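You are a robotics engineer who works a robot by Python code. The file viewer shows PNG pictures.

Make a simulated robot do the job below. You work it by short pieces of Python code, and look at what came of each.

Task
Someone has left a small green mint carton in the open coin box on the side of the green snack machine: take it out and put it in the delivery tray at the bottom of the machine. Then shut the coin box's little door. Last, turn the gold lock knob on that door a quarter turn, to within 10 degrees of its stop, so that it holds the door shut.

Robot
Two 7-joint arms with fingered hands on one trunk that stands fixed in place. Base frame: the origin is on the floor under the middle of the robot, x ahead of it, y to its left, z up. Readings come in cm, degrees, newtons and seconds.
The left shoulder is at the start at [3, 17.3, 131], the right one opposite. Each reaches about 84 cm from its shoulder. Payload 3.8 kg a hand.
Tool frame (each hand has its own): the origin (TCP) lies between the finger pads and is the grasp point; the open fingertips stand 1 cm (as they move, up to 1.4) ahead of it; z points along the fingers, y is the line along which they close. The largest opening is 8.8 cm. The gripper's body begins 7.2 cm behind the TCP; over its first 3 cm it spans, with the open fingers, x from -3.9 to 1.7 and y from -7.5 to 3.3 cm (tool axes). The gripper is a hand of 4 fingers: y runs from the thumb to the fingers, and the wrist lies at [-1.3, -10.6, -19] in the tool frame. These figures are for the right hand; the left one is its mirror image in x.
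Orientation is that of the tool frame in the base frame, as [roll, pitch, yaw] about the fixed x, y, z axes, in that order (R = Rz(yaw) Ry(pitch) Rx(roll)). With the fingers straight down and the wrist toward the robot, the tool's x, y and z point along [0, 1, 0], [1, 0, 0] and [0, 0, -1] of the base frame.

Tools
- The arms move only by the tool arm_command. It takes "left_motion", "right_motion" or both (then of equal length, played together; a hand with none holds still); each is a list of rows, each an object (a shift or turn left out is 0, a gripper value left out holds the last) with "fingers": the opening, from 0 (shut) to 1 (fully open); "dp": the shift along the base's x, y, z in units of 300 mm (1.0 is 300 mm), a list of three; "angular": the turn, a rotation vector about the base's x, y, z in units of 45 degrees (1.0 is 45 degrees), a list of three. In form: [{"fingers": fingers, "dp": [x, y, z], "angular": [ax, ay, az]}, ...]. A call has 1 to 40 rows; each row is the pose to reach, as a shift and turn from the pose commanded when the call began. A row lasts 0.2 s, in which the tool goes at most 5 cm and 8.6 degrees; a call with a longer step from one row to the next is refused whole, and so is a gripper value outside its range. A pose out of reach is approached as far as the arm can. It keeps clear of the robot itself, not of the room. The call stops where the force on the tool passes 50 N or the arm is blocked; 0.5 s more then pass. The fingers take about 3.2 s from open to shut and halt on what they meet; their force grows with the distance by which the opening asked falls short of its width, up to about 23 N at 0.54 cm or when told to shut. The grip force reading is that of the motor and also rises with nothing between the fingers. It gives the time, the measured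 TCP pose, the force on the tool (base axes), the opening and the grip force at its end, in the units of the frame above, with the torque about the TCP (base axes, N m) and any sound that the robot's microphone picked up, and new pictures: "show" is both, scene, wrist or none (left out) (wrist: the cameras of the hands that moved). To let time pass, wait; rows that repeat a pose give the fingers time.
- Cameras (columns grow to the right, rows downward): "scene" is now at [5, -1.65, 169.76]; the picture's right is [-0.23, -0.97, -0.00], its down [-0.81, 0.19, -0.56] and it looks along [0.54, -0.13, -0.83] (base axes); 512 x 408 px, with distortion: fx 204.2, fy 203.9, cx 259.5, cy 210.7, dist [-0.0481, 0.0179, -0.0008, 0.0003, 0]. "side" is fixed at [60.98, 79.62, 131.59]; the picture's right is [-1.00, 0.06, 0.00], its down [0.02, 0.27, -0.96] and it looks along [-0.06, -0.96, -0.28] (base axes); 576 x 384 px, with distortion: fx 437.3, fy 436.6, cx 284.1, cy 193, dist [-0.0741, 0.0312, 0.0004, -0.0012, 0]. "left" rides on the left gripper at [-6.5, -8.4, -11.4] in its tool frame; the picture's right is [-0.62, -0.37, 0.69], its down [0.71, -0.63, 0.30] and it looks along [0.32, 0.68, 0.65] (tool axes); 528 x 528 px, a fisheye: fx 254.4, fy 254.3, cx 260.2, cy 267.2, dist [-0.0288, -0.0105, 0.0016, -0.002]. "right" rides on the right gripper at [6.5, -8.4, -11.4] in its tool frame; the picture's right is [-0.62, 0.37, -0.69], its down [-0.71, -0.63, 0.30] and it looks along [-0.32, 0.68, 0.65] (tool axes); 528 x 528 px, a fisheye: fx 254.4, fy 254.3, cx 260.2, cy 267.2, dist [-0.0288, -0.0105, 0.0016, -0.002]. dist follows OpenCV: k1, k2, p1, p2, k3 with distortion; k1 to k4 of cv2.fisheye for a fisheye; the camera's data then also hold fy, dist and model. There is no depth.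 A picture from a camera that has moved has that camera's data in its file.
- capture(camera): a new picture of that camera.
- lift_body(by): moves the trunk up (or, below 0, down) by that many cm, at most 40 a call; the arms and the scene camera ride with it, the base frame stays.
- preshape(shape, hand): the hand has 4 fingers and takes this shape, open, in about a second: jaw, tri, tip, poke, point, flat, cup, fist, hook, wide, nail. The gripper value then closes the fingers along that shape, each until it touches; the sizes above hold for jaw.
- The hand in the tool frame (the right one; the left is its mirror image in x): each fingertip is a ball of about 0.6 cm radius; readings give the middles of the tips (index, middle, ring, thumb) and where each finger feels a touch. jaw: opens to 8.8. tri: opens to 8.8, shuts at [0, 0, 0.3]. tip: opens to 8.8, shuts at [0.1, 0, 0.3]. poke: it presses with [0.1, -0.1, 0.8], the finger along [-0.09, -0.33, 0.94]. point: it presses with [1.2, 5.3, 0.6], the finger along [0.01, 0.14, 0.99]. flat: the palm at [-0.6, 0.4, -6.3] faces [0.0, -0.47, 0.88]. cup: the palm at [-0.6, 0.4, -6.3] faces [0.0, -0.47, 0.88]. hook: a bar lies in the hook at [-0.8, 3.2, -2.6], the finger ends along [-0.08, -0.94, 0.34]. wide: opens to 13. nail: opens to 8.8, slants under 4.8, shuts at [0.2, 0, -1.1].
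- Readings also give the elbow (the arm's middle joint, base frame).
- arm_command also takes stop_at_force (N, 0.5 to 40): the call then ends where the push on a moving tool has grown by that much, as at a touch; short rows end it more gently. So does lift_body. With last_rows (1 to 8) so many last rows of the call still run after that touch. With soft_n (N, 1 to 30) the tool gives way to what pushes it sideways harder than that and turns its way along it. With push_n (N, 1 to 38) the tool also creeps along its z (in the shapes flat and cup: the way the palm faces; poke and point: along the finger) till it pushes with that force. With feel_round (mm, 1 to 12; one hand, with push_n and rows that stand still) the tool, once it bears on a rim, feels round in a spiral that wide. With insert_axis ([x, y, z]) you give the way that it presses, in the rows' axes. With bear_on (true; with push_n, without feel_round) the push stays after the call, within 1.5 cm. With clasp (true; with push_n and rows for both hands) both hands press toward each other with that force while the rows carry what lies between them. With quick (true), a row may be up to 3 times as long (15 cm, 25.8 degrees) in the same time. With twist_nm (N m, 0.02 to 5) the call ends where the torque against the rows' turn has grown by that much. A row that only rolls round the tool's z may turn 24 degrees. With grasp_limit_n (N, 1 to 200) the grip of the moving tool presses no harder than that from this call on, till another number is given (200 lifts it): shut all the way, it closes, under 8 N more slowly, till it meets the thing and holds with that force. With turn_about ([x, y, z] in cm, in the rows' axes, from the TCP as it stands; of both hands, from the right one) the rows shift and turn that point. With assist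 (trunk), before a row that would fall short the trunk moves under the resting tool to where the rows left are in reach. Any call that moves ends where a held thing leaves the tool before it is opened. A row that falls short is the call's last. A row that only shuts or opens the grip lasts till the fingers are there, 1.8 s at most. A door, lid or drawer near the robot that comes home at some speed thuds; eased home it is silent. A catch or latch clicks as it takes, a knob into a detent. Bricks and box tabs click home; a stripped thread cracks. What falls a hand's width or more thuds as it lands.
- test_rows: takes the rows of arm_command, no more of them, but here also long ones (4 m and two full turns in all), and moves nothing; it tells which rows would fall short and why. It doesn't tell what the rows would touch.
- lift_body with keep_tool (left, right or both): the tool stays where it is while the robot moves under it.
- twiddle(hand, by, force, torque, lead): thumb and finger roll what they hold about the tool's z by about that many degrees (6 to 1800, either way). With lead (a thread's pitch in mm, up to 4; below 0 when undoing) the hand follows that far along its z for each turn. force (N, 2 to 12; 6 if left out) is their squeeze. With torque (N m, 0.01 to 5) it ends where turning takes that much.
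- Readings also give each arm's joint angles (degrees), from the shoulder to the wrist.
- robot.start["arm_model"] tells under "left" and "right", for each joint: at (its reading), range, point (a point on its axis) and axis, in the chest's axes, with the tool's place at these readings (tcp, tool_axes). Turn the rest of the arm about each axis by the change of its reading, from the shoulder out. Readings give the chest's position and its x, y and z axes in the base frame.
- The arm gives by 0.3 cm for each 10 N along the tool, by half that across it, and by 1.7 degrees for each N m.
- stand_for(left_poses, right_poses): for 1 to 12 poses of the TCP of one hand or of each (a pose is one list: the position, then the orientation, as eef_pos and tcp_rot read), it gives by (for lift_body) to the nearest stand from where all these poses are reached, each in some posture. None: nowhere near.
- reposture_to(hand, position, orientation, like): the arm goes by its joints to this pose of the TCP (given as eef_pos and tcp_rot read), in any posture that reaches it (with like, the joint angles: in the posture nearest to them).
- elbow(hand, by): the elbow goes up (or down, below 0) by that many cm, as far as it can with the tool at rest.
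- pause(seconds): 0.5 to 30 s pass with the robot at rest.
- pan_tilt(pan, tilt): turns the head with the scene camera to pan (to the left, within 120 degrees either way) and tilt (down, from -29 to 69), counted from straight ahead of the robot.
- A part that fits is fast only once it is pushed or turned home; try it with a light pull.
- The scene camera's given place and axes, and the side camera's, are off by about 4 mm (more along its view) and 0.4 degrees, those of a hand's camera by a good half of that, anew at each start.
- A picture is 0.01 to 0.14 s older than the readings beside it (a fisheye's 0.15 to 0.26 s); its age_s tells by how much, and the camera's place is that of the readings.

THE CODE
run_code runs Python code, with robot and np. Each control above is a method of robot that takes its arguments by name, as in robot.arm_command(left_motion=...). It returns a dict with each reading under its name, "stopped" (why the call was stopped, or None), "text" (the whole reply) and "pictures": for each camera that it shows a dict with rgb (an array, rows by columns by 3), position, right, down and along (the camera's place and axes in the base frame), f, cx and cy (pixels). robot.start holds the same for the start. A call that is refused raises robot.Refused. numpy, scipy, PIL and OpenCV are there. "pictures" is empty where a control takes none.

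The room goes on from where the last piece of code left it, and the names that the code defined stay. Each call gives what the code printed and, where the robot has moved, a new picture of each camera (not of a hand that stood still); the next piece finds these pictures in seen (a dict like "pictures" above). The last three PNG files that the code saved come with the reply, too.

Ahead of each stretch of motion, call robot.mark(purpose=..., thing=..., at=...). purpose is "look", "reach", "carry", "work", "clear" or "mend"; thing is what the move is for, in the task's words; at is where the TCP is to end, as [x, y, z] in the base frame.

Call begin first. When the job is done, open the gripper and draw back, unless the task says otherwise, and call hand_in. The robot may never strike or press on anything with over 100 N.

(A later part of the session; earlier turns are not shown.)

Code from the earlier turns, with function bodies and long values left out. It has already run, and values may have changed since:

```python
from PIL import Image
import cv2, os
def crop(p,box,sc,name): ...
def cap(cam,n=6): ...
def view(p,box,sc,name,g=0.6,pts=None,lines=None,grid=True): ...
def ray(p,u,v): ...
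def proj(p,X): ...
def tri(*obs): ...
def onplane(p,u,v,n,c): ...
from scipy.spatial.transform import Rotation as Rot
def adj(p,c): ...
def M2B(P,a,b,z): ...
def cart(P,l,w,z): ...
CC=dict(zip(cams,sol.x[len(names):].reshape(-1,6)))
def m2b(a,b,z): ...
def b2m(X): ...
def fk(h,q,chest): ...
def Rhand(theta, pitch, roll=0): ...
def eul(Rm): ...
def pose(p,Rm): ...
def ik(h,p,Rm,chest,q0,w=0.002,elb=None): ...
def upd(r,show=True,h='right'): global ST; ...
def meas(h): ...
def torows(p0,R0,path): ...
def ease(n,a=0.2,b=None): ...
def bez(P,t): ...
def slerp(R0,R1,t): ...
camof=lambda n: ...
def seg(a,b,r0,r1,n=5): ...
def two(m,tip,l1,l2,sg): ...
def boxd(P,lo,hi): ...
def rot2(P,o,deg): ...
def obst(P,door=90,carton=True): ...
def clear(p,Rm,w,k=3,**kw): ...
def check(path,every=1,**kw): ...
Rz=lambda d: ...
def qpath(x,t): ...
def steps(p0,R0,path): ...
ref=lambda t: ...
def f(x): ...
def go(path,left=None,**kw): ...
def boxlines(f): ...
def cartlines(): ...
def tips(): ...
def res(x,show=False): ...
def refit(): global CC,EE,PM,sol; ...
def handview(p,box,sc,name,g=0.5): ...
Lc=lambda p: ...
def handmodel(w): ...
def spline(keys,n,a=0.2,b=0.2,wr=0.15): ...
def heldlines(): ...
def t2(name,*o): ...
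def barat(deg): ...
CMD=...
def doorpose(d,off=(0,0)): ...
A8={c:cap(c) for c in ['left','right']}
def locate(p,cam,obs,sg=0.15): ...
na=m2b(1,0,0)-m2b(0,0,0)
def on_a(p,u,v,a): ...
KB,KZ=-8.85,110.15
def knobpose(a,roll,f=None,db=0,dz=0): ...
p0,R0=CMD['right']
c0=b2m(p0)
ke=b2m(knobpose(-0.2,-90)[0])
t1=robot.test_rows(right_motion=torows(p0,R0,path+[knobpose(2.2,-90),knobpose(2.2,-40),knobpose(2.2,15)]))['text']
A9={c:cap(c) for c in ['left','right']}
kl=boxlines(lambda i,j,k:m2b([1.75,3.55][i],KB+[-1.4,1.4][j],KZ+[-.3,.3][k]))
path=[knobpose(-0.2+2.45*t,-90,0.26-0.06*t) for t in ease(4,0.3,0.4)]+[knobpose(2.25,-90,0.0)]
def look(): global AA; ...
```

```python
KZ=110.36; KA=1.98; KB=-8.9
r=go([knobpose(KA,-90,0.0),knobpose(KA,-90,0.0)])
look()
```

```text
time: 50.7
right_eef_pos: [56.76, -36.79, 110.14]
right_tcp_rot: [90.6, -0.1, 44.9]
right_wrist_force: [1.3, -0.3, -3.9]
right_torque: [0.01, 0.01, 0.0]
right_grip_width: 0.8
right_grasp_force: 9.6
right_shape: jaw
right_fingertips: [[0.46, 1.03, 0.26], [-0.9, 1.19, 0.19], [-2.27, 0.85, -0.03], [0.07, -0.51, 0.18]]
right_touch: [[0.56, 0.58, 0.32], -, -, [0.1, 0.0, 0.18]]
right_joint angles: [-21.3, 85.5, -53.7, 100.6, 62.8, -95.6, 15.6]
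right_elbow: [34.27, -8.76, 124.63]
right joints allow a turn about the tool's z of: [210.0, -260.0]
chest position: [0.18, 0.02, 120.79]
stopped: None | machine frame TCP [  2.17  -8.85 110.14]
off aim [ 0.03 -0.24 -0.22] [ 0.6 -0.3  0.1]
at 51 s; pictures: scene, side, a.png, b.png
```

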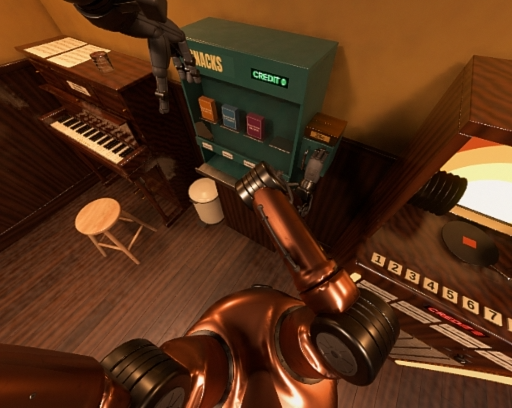

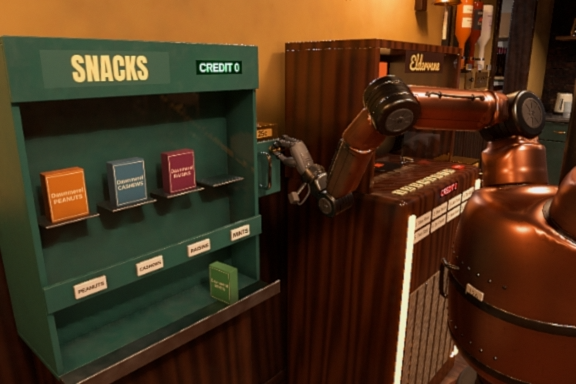

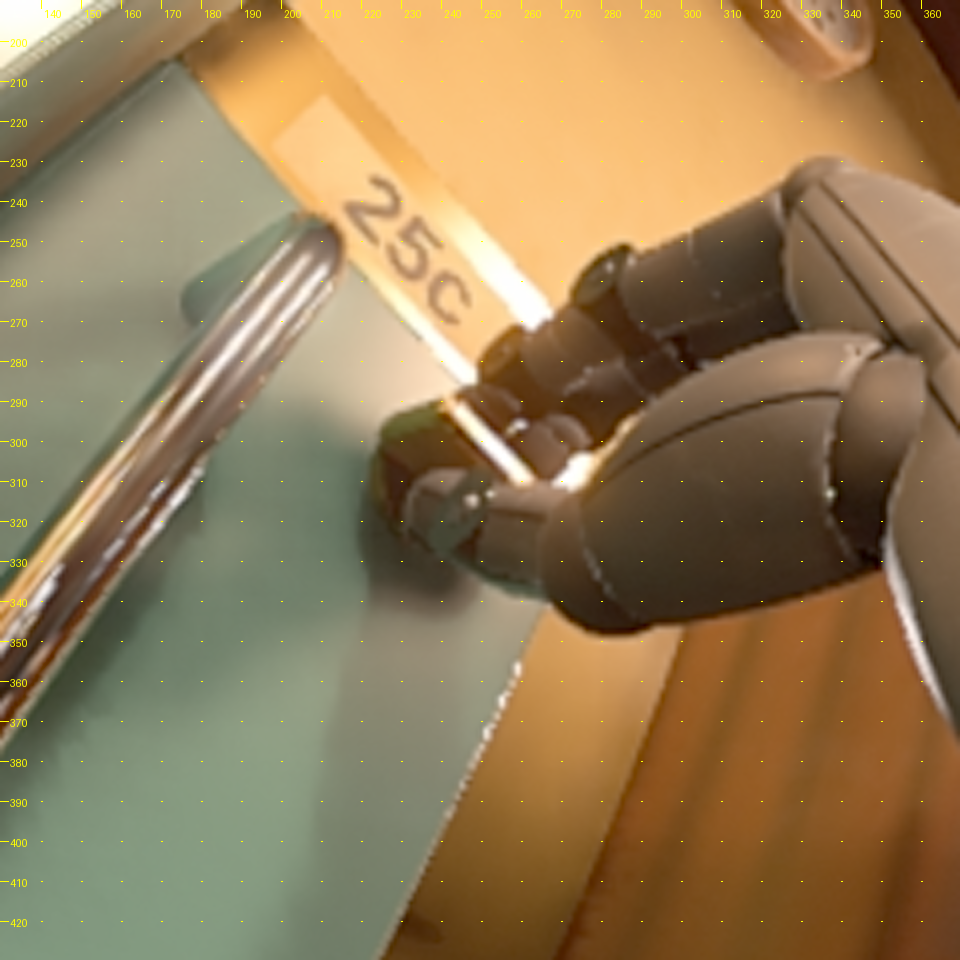

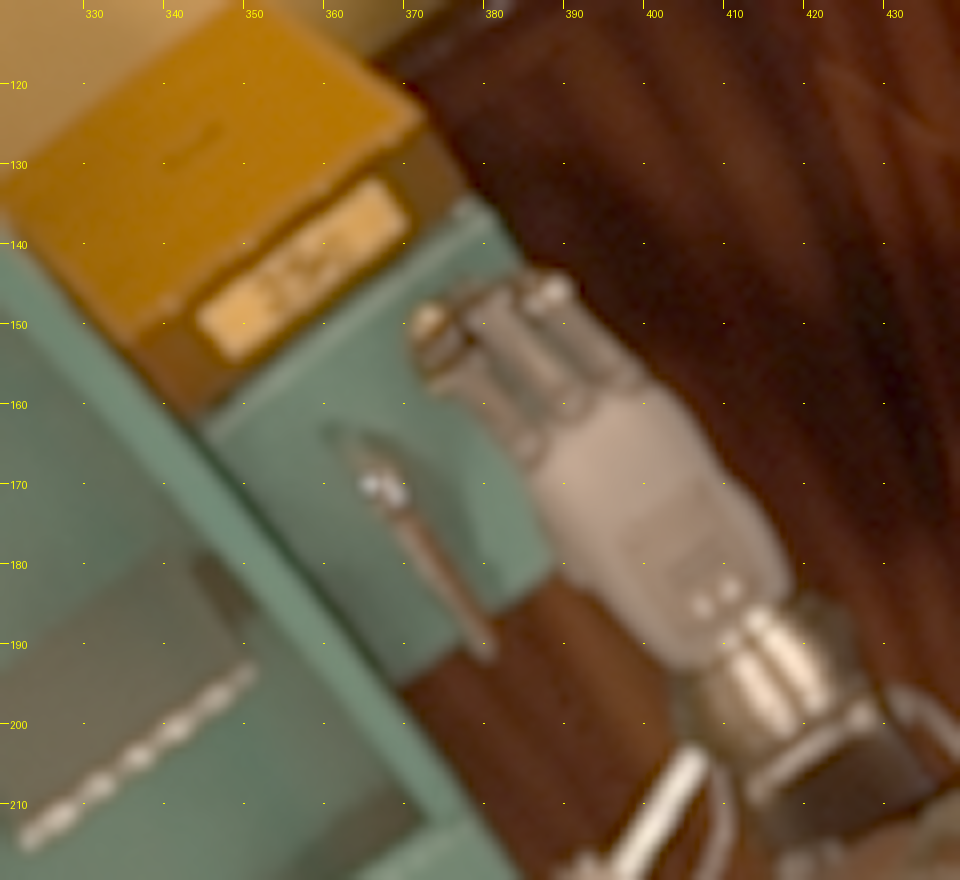

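```python
KB,KZ,KA=-8.88,110.41,2.15
def knobpose(a,roll,f=None):
    Rm=Rhand(0,0,roll); return m2b(a,KB,KZ)-Rm@np.array([-0.1,0.26,0]),Rm,f
robot.mark(purpose='work',thing='gold lock knob',at=knobpose(KA,0)[0].round(1).tolist())
r=go([knobpose(KA,-90+d) for d in (2,5,9,13,17,21,25)],twist_nm=0.12)
print('torque about a',np.array(r['right_torque'])@na,'force a',np.array(r['right_wrist_force'])@na)
look()
```

```text
time: 53.1
right_eef_pos: [56.75, -36.58, 110.2]
right_tcp_rot: [90.3, -24.2, 45.2]
right_wrist_force: [1.0, 1.5, 0.0]
right_torque: [-0.11, 0.04, -0.02]
right_grip_width: 0.73
right_grasp_force: 16.5
right_shape: jaw
right_fingertips: [[0.64, 0.86, 0.19], [-0.97, 1.43, 0.33], [-2.27, 0.62, 0.06], [-0.23, -0.26, 0.09]]
right_touch: [[0.52, 0.49, 0.32], [-1.02, 1.08, 0.28], -, [-0.1, 0.03, 0.13]]
right_joint angles: [-19.0, 81.4, -45.4, 94.1, 71.5, -95.7, 26.1]
right_elbow: [34.56, -10.71, 125.9]
right joints allow a turn about the tool's z of: [180.0, -280.0]
chest position: [0.13, 0.08, 120.8]
stopped in row 7 (right hand): the torque grew by the amount asked; the commanded pose is now the measured one
stopped: stopped in row 7 (right hand): the torque grew by the amount asked; the commanded pose is now the measured one | machine frame TCP [  2.01  -8.7  110.2 ]
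off aim [-0.12  0.08 -0.02] [ 0.3  0.  -0.8]
torque about a -0.10619705953472895 force a -0.3488587090995914
at 53 s; pictures: scene, right, side, a.png, b.png
```

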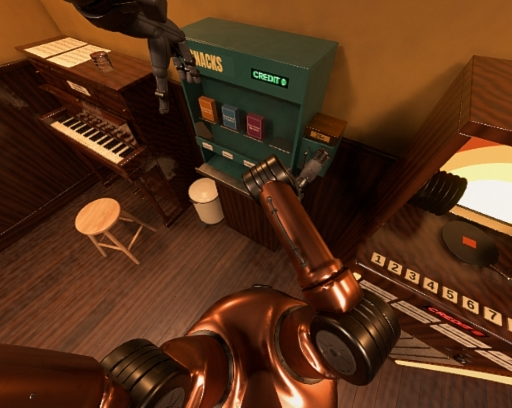

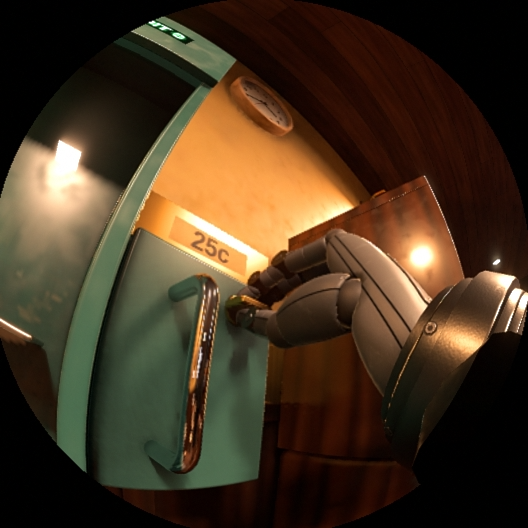

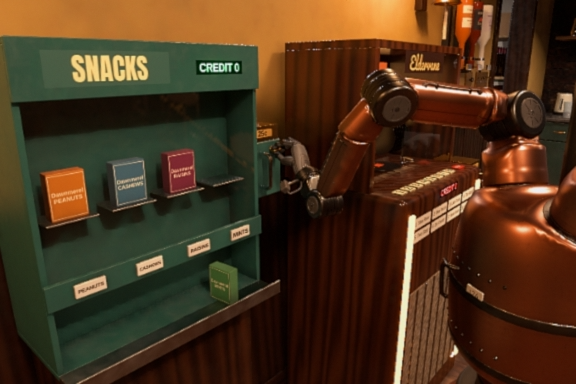

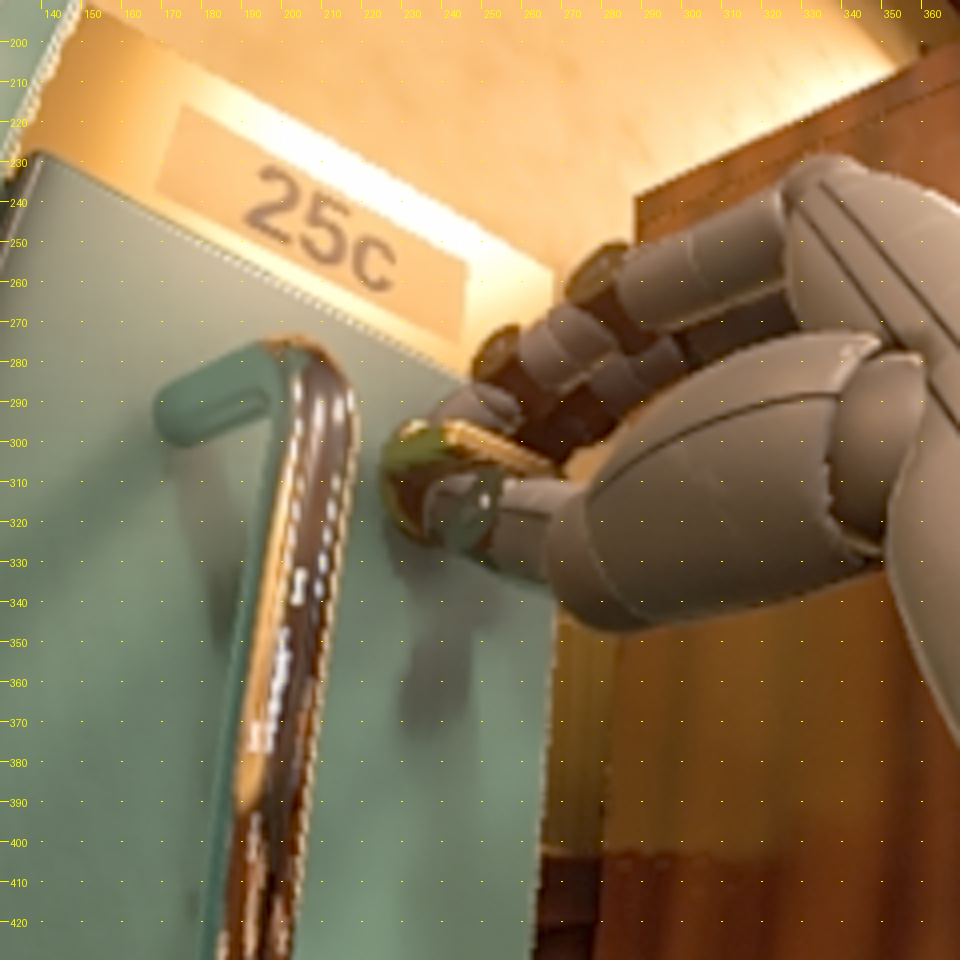

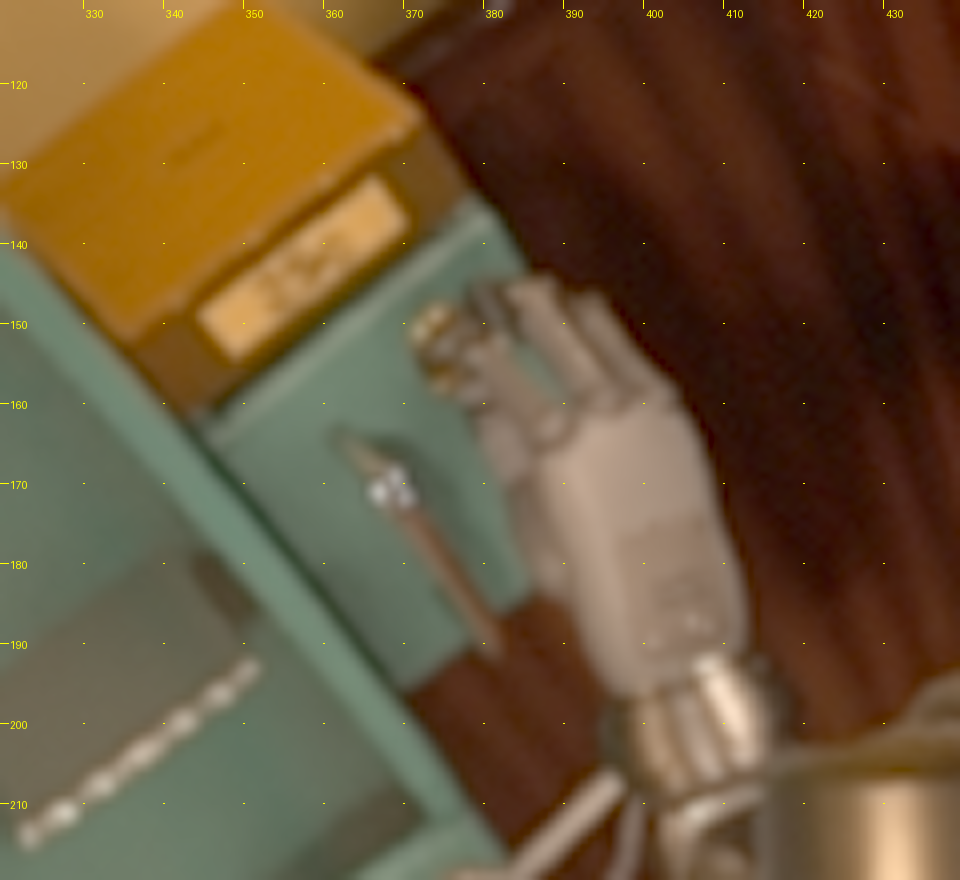

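```python
KA=2.4
rolls=[-69,-75,-82,-89,-96,-103,-109,-114,-117]
path=[knobpose(2.05+(KA-2.05)*min(1,(i+1)/3),ro) for i,ro in enumerate(rolls)]
r=go(path,twist_nm=0.24)
def rep(r):
    Rm=meas('right')[1]; ro=np.degrees(Rot.from_matrix(Rhand(0,0,-135).T@Rm).as_rotvec())[2]-135
    print('roll',round(ro,1),'torque about a',round(np.array(r['right_torque'])@na,3),'force (a,b,z)',(b2m(m2b(0,0,0)+np.array(r['right_wrist_force']))).round(1))
rep(r); look()
```

```text
time: 55.4
right_eef_pos: [56.68, -36.8, 110.35]
right_tcp_rot: [89.7, 27.0, 44.8]
right_wrist_force: [-6.6, 3.3, -0.1]
right_torque: [-0.02, -0.07, 0.07]
right_grip_width: 0.63
right_grasp_force: 16.1
right_shape: jaw
right_fingertips: [[0.5, 1.07, 0.27], [-0.89, 0.91, 0.1], [-2.27, 0.62, 0.06], [0.21, -0.31, 0.15]]
right_touch: [[0.54, 0.91, 0.6], [-0.77, 0.52, 0.06], -, [0.04, 0.12, 0.08]]
right_joint angles: [-23.3, 90.0, -63.2, 107.5, 50.5, -94.5, 4.5]
right_elbow: [33.91, -7.88, 122.81]
right joints allow a turn about the tool's z of: [230.0, -230.0]
chest position: [-0.13, 0.05, 120.89]
stopped: None | machine frame TCP [  2.12  -8.91 110.35]
off aim [-0.2   0.2   0.22] [-0.1 -0.3 -0. ]
roll -117.0 torque about a 0.035 force (a,b,z) [-7.  -2.3 -0.1]
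at 55 s; pictures: scene, right, side, a.png, b.png
```

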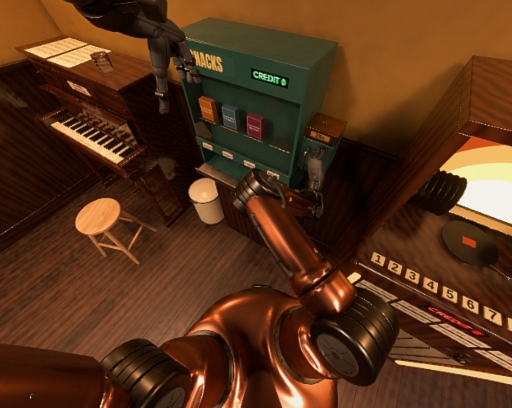

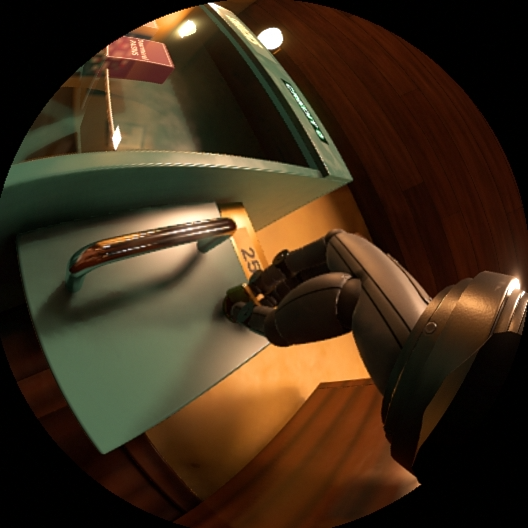

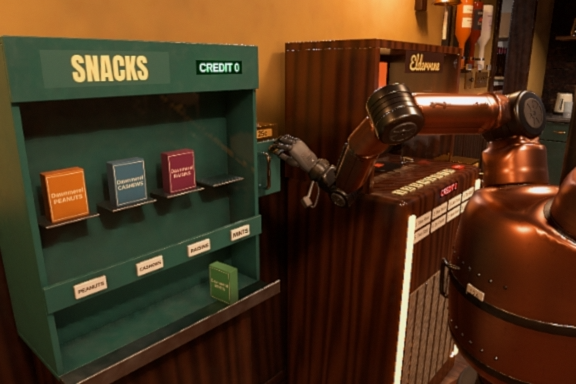

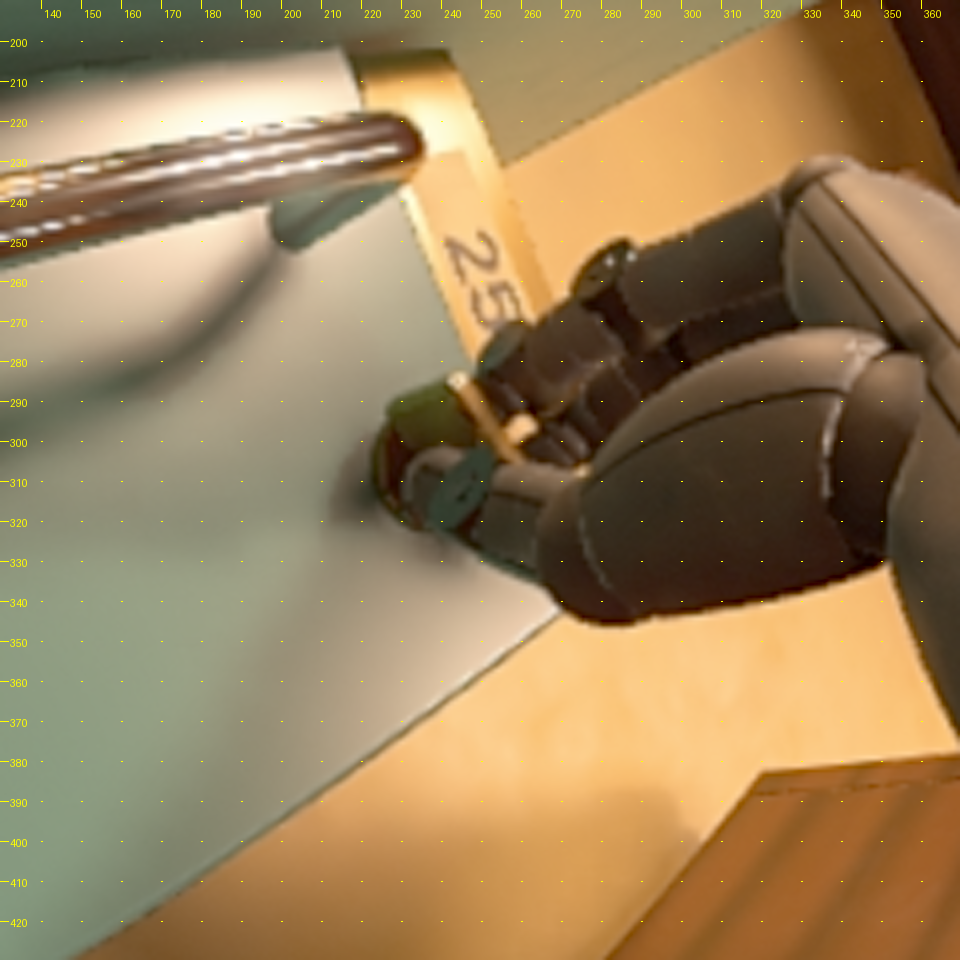

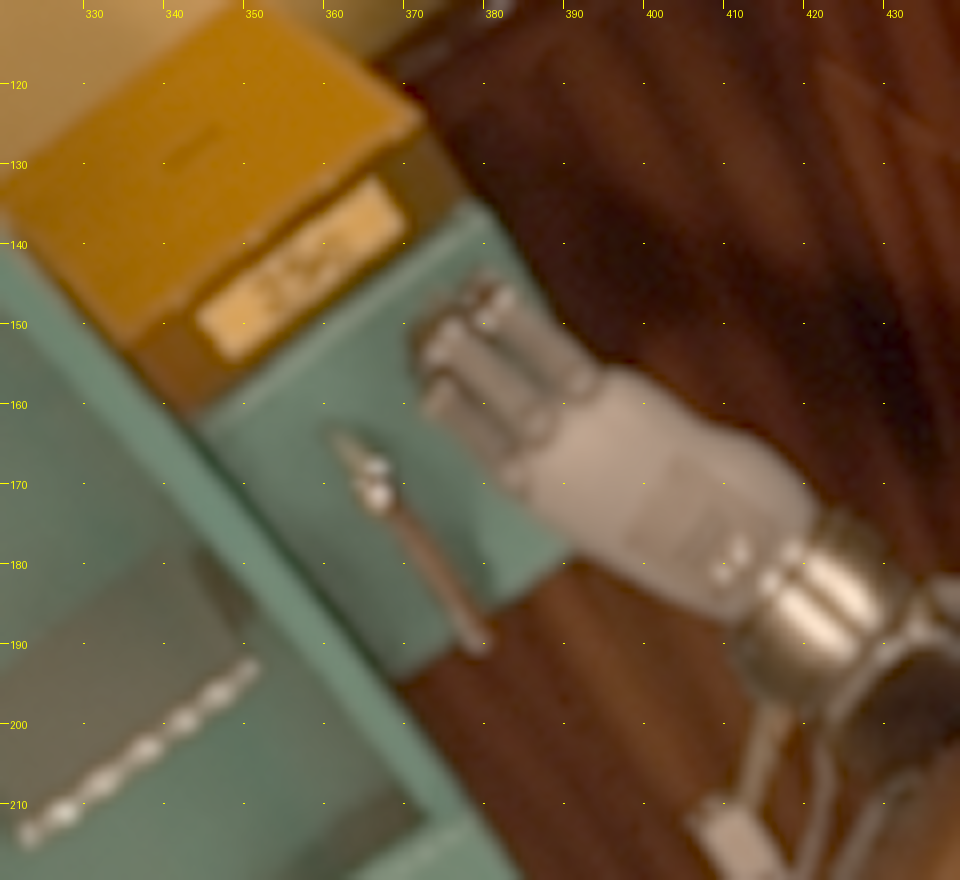

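```python
def knobpose(a,roll,f=None):
    Rm=Rhand(0,0,roll); return m2b(a,KB,KZ)-Rm@np.array([-0.1,0.3,0]),Rm,f
KB,KZ,KA=-8.88,110.46,2.32
rolls=[-121,-128,-136,-144,-152,-160,-167,-174,-179,-183,-187,-190,-193,-196,-199]
path=[knobpose(KA,ro) for ro in rolls]
for ro in (-160,-180,-190,-199):
    print(ro,[c for c in clear(*knobpose(KA,ro)[:2],0.9,12,door=1,carton=False) if c[2] not in('knob','door')][:3],[c for c in clear(*knobpose(KA,ro)[:2],2.2,12,door=1,carton=False) if c[2] not in('knob','door')][:2])
check(path,4,door=1,carton=False)
t1=robot.test_rows(right_motion=torows(*CMD['right'],path))['text']; print(t1)
if t1.startswith('every'):
    r=go(path,twist_nm=0.08); rep(r); look()
```

```text
-160 [(1.06, 'index', 'handle'), (1.42, 'middle', 'boxT'), (1.63, 'ring', 'boxT')] [(0.81, 'index', 'handle'), (1.37, 'middle', 'boxT')]
-180 [(0.93, 'index', 'handle'), (1.03, 'middle', 'handle'), (1.5, 'middle', 'boxT')] [(0.51, 'index', 'handle'), (0.75, 'middle', 'handle')]
-190 [(0.6, 'middle', 'handle'), (1.08, 'index', 'handle'), (1.57, 'middle', 'boxT')] [(0.2, 'middle', 'handle'), (0.66, 'index', 'handle')]
-199 [(0.37, 'middle', 'handle'), (1.27, 'index', 'handle'), (1.49, 'ring', 'handle')] [(-0.09, 'middle', 'handle'), (0.87, 'index', 'handle')]
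1 [  2.3  -8.9 110.2] [-24.  91. -65. 108.  48. -94.   3.] 0.0 [(-1.35, 'index', 'knob'), (-0.9, 'thumb', 'knob')]
5 [  2.3  -9.1 110.2] [-28.  96. -78. 116.  31. -88.  -7.] 0.0 [(-1.38, 'index', 'knob'), (-0.62, 'thumb', 'knob')]
9 [  2.3  -9.2 110.4] [-31. 101. -90. 121.  12. -82. -14.] 0.0 [(-1.47, 'index', 'knob'), (-0.88, 'middle', 'knob')]
13 [  2.3  -9.2 110.4] [-33. 104. -96. 121.   2. -78. -17.] 0.0 [(-1.32, 'index', 'knob'), (-1.02, 'middle', 'knob')]
15 [  2.3  -9.2 110.5] [-33. 105. -98. 122.  -3. -76. -18.] 0.0 [(-1.27, 'index', 'knob'), (-1.11, 'middle', 'knob')]
every row is in reach
right fingertips at the last pose, as now bent (base frame): [[57.5, -36.8, 109.7], [57.5, -36.5, 111.1], [57.7, -36.2, 112.5], [56.5, -37.6, 110.4]]
time: 58.6
right_eef_pos: [56.67, -36.97, 110.73]
right_tcp_rot: [-89.3, 79.2, -133.6]
right_wrist_force: [-0.2, 1.6, 0.4]
right_torque: [0.06, -0.01, 0.08]
right_grip_width: 0.64
right_grasp_force: 16.0
right_shape: jaw
right_fingertips: [[0.52, 1.2, 0.49], [-0.89, 1.04, 0.14], [-2.27, 0.62, 0.06], [0.15, -0.26, 0.13]]
right_touch: [[0.62, 0.96, 0.49], [-0.77, 0.57, 0.1], -, [0.02, 0.12, 0.04]]
right_joint angles: [-32.8, 100.4, -93.5, 122.1, 2.0, -79.6, -19.3]
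right_elbow: [31.6, -2.27, 120.35]
right joints allow a turn about the tool's z of: [310.0, -160.0]
chest position: [0.05, -0.03, 120.63]
stopped in row 14 (right hand): the torque grew by the amount asked; the commanded pose is now the measured one
stopped: stopped in row 14 (right hand): the torque grew by the amount asked; the commanded pose is now the measured one | machine frame TCP [  2.23  -9.04 110.73]
off aim [0.05 0.18 0.27] [-0.5 -0.3  8.2]
roll -190.8 torque about a 0.05 force (a,b,z) [-1.3  1.   0.4]
at 59 s; pictures: scene, right, side, a.png, b.png
```

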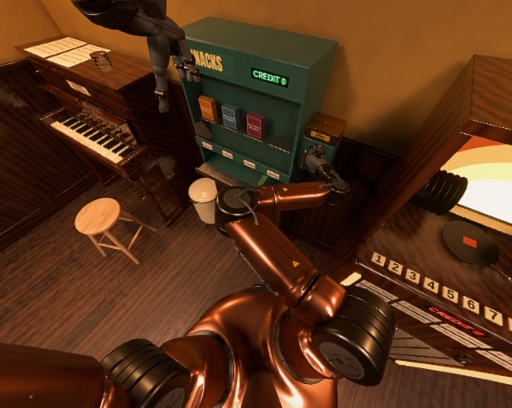

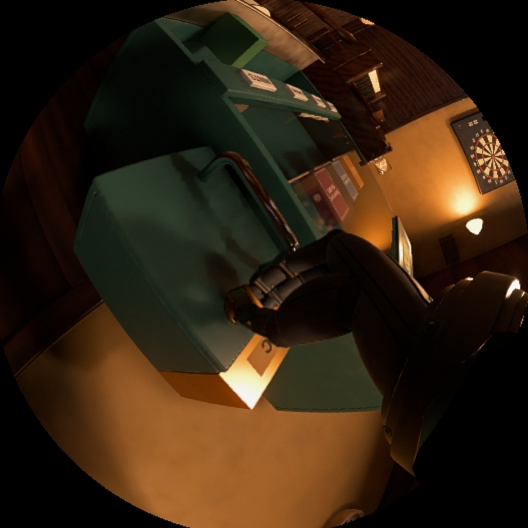

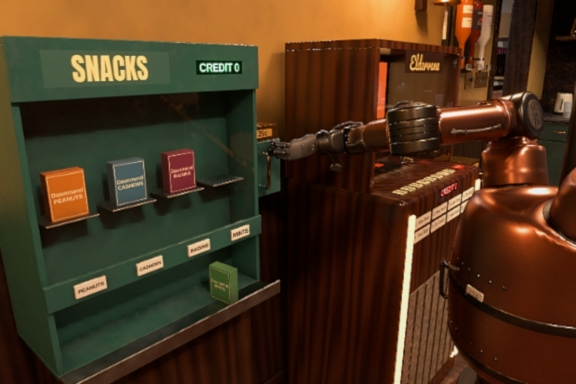

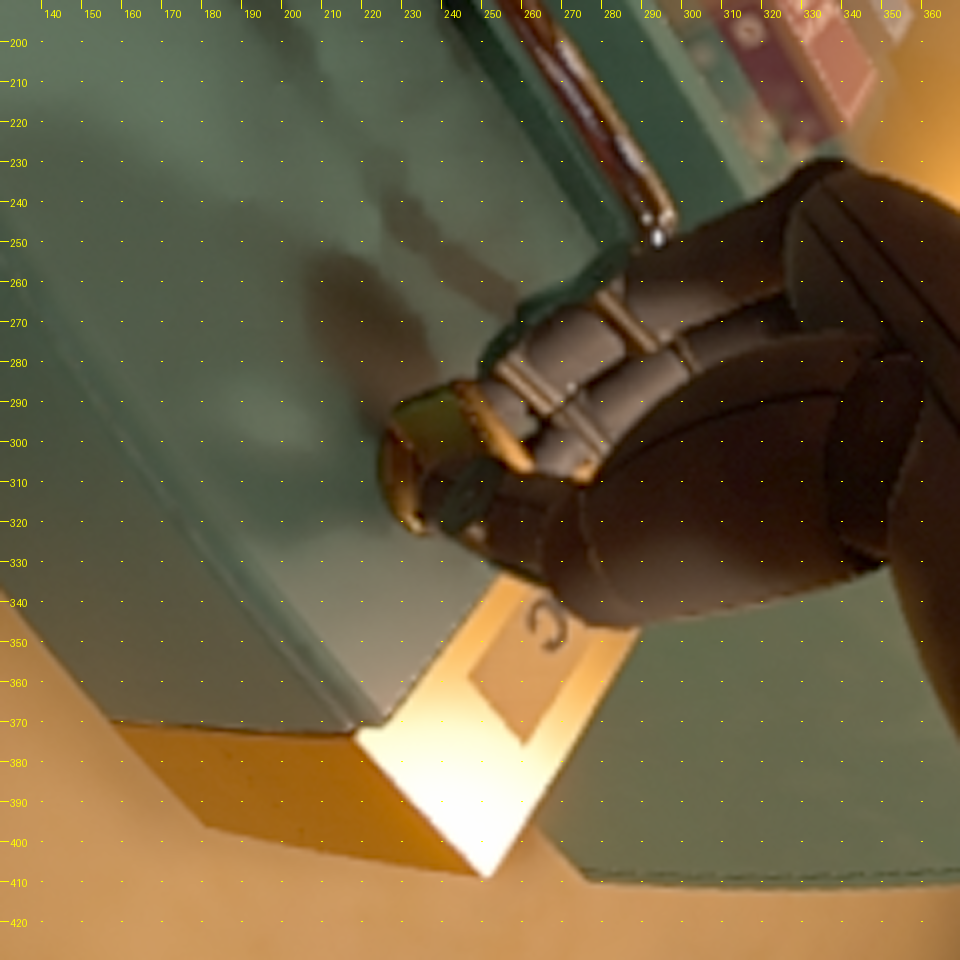

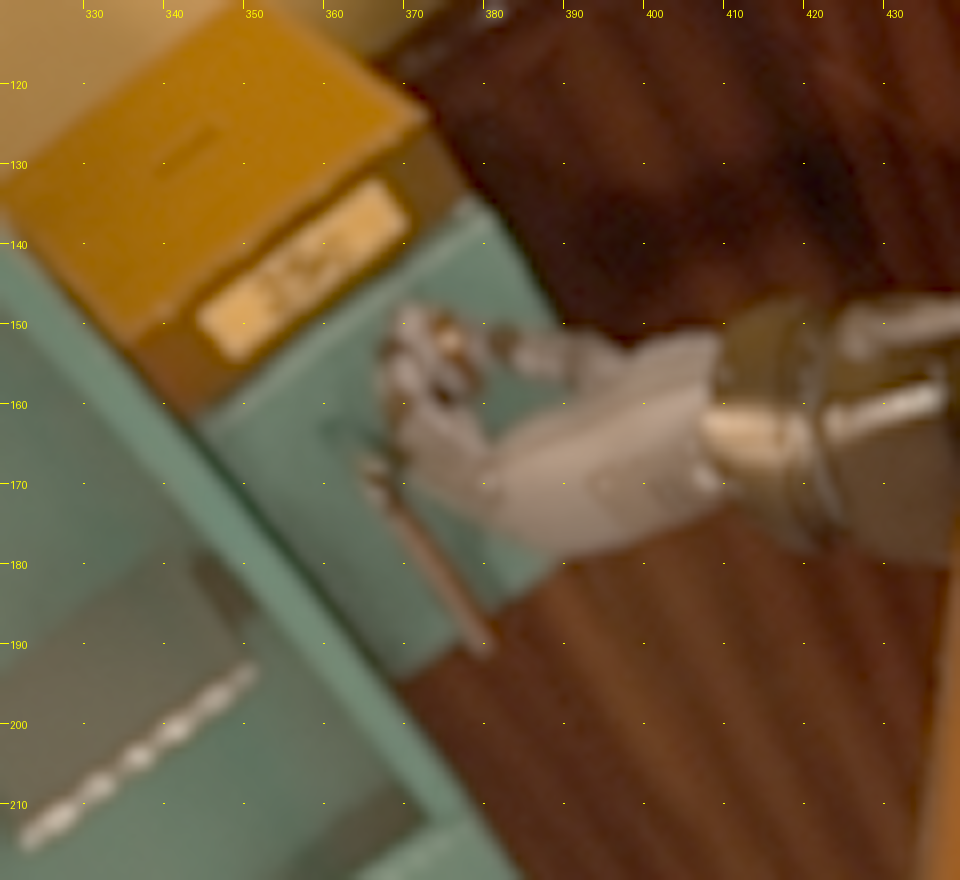

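```python
pr_=adj(AA['right'],CC['right'])
a_,b_=on_a(pr_,246,287,1.75),on_a(pr_,260.5,306,1.75); d=b_-a_; print(a_.round(2),b_.round(2),'wing angle ccw from level',np.degrees(np.arctan2(d[2],-d[1])))
a_,b_=on_a(pr_,140,259,3.95),on_a(pr_,225.5,371,3.95); d=b_-a_; print(a_.round(2),b_.round(2),'door edge',np.degrees(np.arctan2(d[2],-d[1])))
view(pr_,(215,270,285,340),13,'a.png',g=0.45)
def doorcmp(p,name='b.png'):
    ims=[]
    for q in (A8['left'],p):
        view(q,(330,125,405,200),7,'t.png',g=0.5); ims.append(np.array(Image.open('t.png')))
    os.remove('t.png'); Image.fromarray(np.hstack(ims)).save(name)
doorcmp(AA['left'])
view(cap('scene'),(285,110,365,200),10,'c.png',g=0.5)
```

```text
[  1.75  -8.35 109.64] [  1.75  -8.24 111.24] wing angle ccw from level 93.75626012936662
[  3.95 -12.15 104.49] [  3.95 -12.08 113.27] door edge 90.45375238795347
at 59 s; pictures: a.png, b.png, c.png
```

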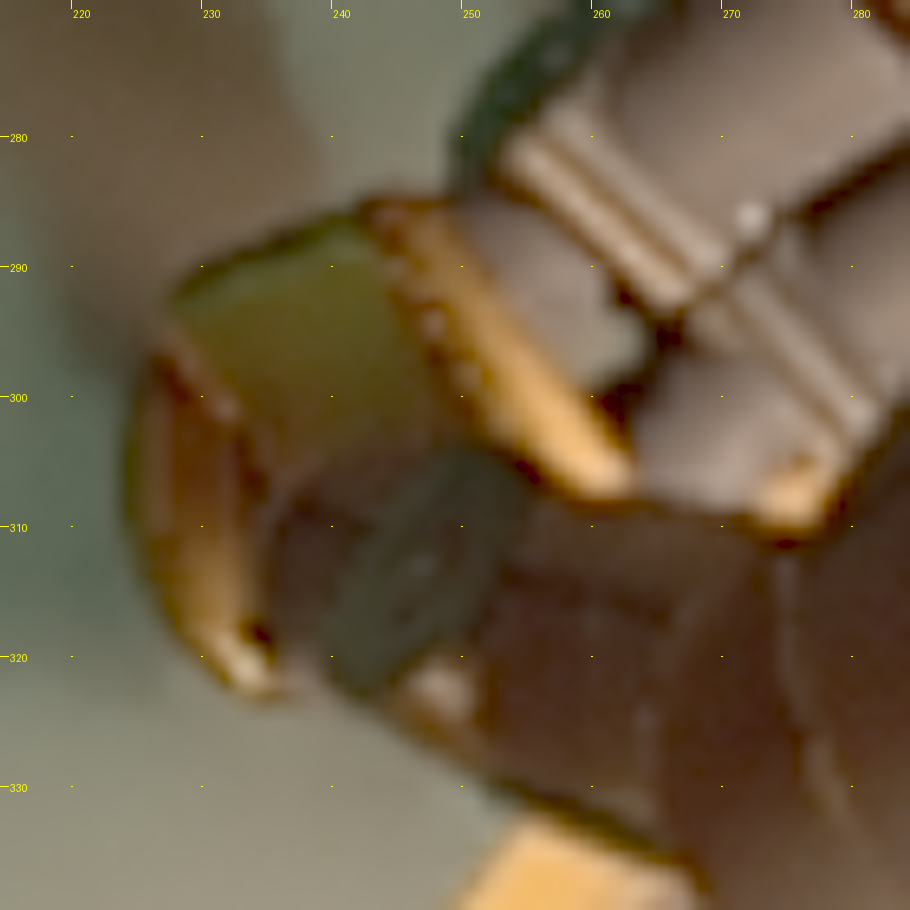

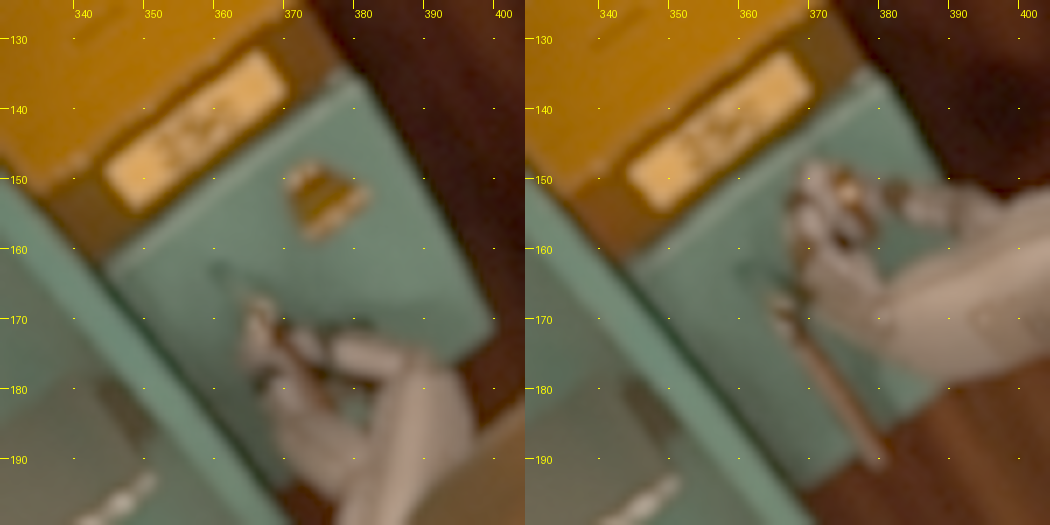

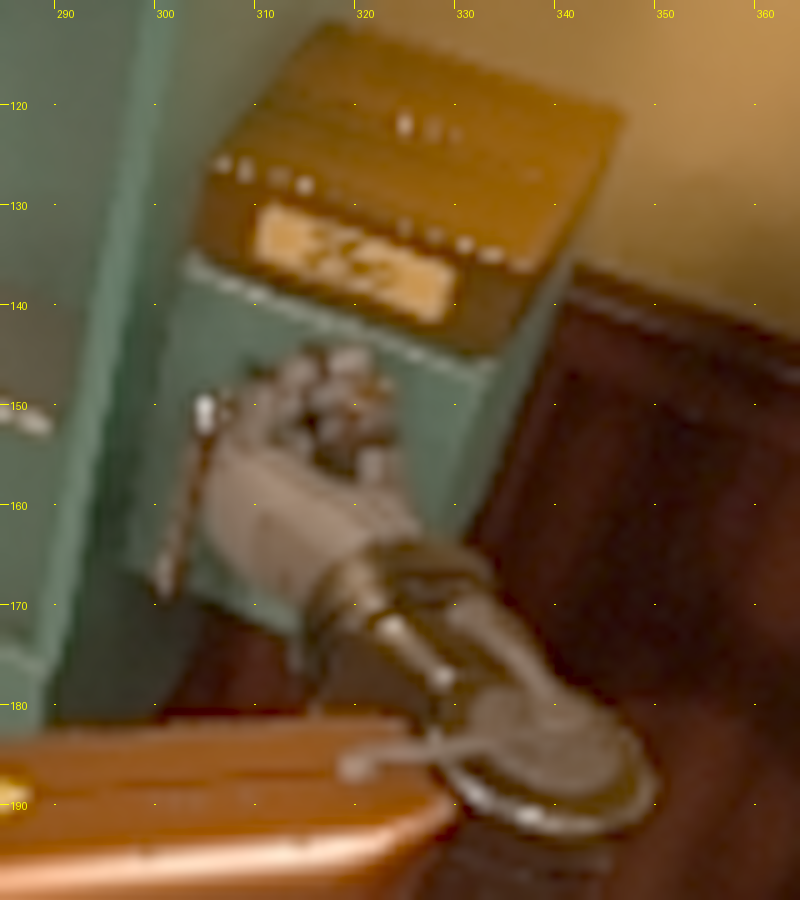

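```python
p0,R0=CMD['right']
r=go([(p0-na*d,R0,None) for d in (0.12,0.24,0.34,0.34,0.34)],stop_at_force=7); rep(r)
AA={c:cap(c) for c in ['left','right']}; doorcmp(AA['left'])
```

```text
time: 59.9
right_eef_pos: [56.62, -36.95, 110.73]
right_tcp_rot: [-88.5, 79.2, -132.9]
right_wrist_force: [3.8, -0.4, 2.8]
right_mean force: [3.56, -0.53, 3.12]
right_torque: [0.09, -0.09, 0.03]
right_grip_width: 0.65
right_grasp_force: 16.3
right_shape: jaw
right_fingertips: [[0.66, 1.22, 0.23], [-0.89, 1.04, 0.14], [-2.27, 0.62, 0.06], [0.09, -0.21, 0.06]]
right_touch: [[0.65, 0.89, 0.39], [-0.81, 0.51, 0.13], -, [0.0, 0.13, 0.07]]
right_joint angles: [-32.9, 100.5, -93.4, 122.4, 2.4, -79.6, -19.5]
right_elbow: [31.74, -1.86, 120.41]
right joints allow a turn about the tool's z of: [310.0, -160.0]
chest position: [0.1, -0.04, 120.64]
stopped: None | machine frame TCP [  2.18  -9.06 110.73]
off aim [ 0.19 -0.22  0.  ] [ 0.1 -0.1  0. ]
roll -190.8 torque about a 0.127 force (a,b,z) [3.  2.4 2.8]
at 60 s; pictures: scene, side, b.png
```

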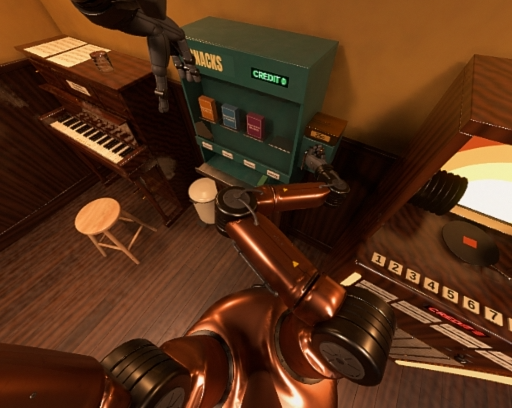

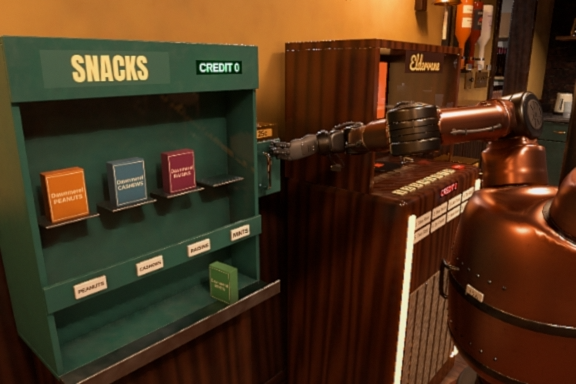

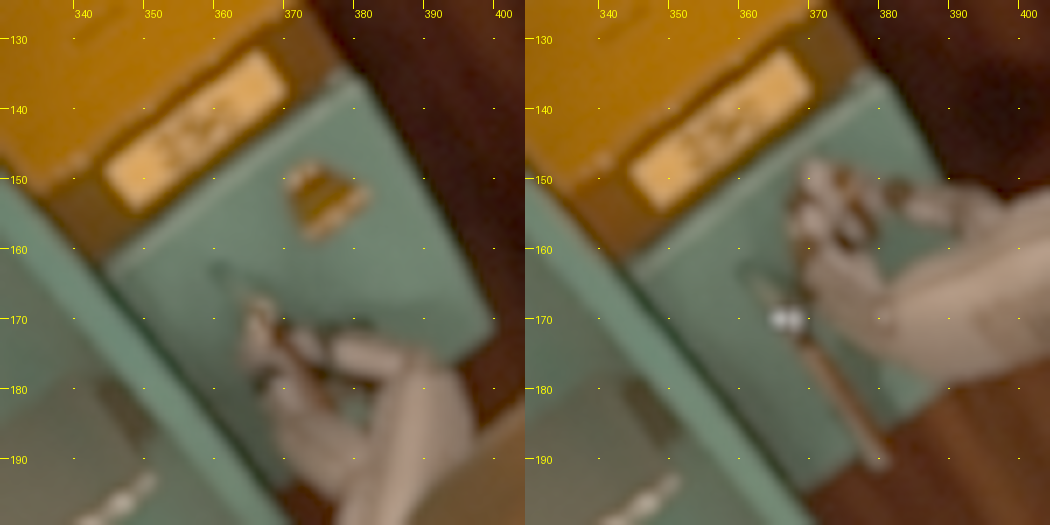

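```python
c0=b2m(p0)
pe=(-9.5,-8.5,110.7)
path=[(p0,R0,None),(p0,Rhand(0,0,-187),None),(p0,Rhand(0,0,-187),0.2)]+spline([(*c0,0,0,-187,.2),(-0.5,c0[1],110.7,0,0,-184,.2),(-3,c0[1],110.7,0,0,-180,.3),(*pe,0,0,-168,.7)],9,0.35,0.25)
check(path,1,door=1,carton=False)
t1=robot.test_rows(right_motion=torows(*CMD['right'],path))['text']; print(t1)
if t1.startswith('every'):
    robot.mark(purpose='clear',thing='gold lock knob',at=m2b(*pe).round(1).tolist())
    r=go(path)
    AA={c:cap(c) for c in ['left','right','scene','side']}; doorcmp(AA['left'])
    view(adj(AA['right'],CC['right']),(70,220,270,420),5,'a.png',g=0.5)
    view(AA['scene'],(240,105,365,205),8,'c.png',g=0.5)
```

```text
1 [  2.2  -9.  110.7] [-33. 100. -93. 122.   2. -80. -19.] 0.0 [(-1.54, 'index', 'knob'), (-0.81, 'middle', 'knob')]
2 [  2.2  -9.  110.7] [-33. 100. -92. 122.   5. -80. -18.] 0.0 [(-1.5, 'index', 'knob'), (-0.73, 'middle', 'knob')]
3 [  2.2  -9.  110.7] [-33. 100. -92. 122.   5. -80. -18.] 0.0 [(-0.95, 'index', 'knob'), (-0.67, 'middle', 'knob')]
4 [  1.9  -9.  110.7] [-33. 100. -92. 123.   5. -80. -18.] 0.0 [(-0.95, 'index', 'knob'), (-0.66, 'middle', 'knob')]
5 [  1.   -9.  110.7] [-34. 100. -91. 125.   6. -81. -18.] 0.0 [(-0.37, 'index', 'knob'), (-0.37, 'middle', 'knob')]
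6 [ -0.5  -9.  110.7] [-36. 100. -89. 127.   8. -82. -18.] 0.0 [(1.12, 'index', 'knob'), (1.12, 'middle', 'knob')]
7 [ -2.3  -9.  110.7] [-39. 100. -86. 131.  11. -84. -17.] 0.0 [(2.65, 'index', 'handle'), (2.99, 'index', 'knob')]
8 [ -4.2  -9.  110.7] [-41. 100. -84. 134.  15. -86. -16.] 0.0 [(3.69, 'index', 'handle'), (4.05, 'middle', 'handle')]
9 [ -6.   -8.9 110.7] [-43.  99. -81. 137.  19. -88. -16.] 0.0 [(5.16, 'index', 'handle'), (5.49, 'middle', 'handle')]
10 [ -7.9  -8.7 110.7] [-46.  99. -77. 139.  23. -89. -15.] 0.0 [(6.83, 'index', 'handle'), (7.13, 'middle', 'handle')]
11 [ -9.1  -8.6 110.7] [-47.  98. -75. 141.  26. -90. -14.] 0.0 [(8.01, 'index', 'handle'), (8.3, 'middle', 'handle')]
12 [ -9.5  -8.5 110.7] [-48.  98. -74. 141.  27. -90. -14.] 0.0 [(8.42, 'index', 'handle'), (8.7, 'middle', 'handle')]
every row is in reach
right fingertips at the last pose, as now bent (base frame): [[49.8, -27.7, 110.3], [49.3, -27.9, 111.7], [48.8, -28.3, 113.1], [48.6, -28.6, 110.6]]
time: 63.3
right_eef_pos: [48.72, -28.35, 110.53]
right_tcp_rot: [91.0, 78.4, 46.1]
right_wrist_force: [0.2, -0.2, 0.6]
right_torque: [0.03, -0.01, -0.02]
right_grip_width: 6.26
right_grasp_force: 0.0
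right_shape: jaw
right_fingertips: [[0.56, 3.71, 0.39], [-0.97, 3.65, 0.28], [-2.3, 3.67, -0.02], [-0.02, -3.69, 0.32]]
right_joint angles: [-47.8, 98.5, -74.1, 140.8, 27.0, -89.5, -14.1]
right_elbow: [27.05, 4.71, 122.6]
right joints allow a turn about the tool's z of: [280.0, -180.0]
chest position: [0.06, -0.04, 120.67]
stopped: None | machine frame TCP [ -9.49  -8.53 110.53]
off aim [-0.01 -0.03 -0.17] [ 0.1  0.2 -0.4]
at 63 s; pictures: scene, right, side, b.png, a.png, c.png
```

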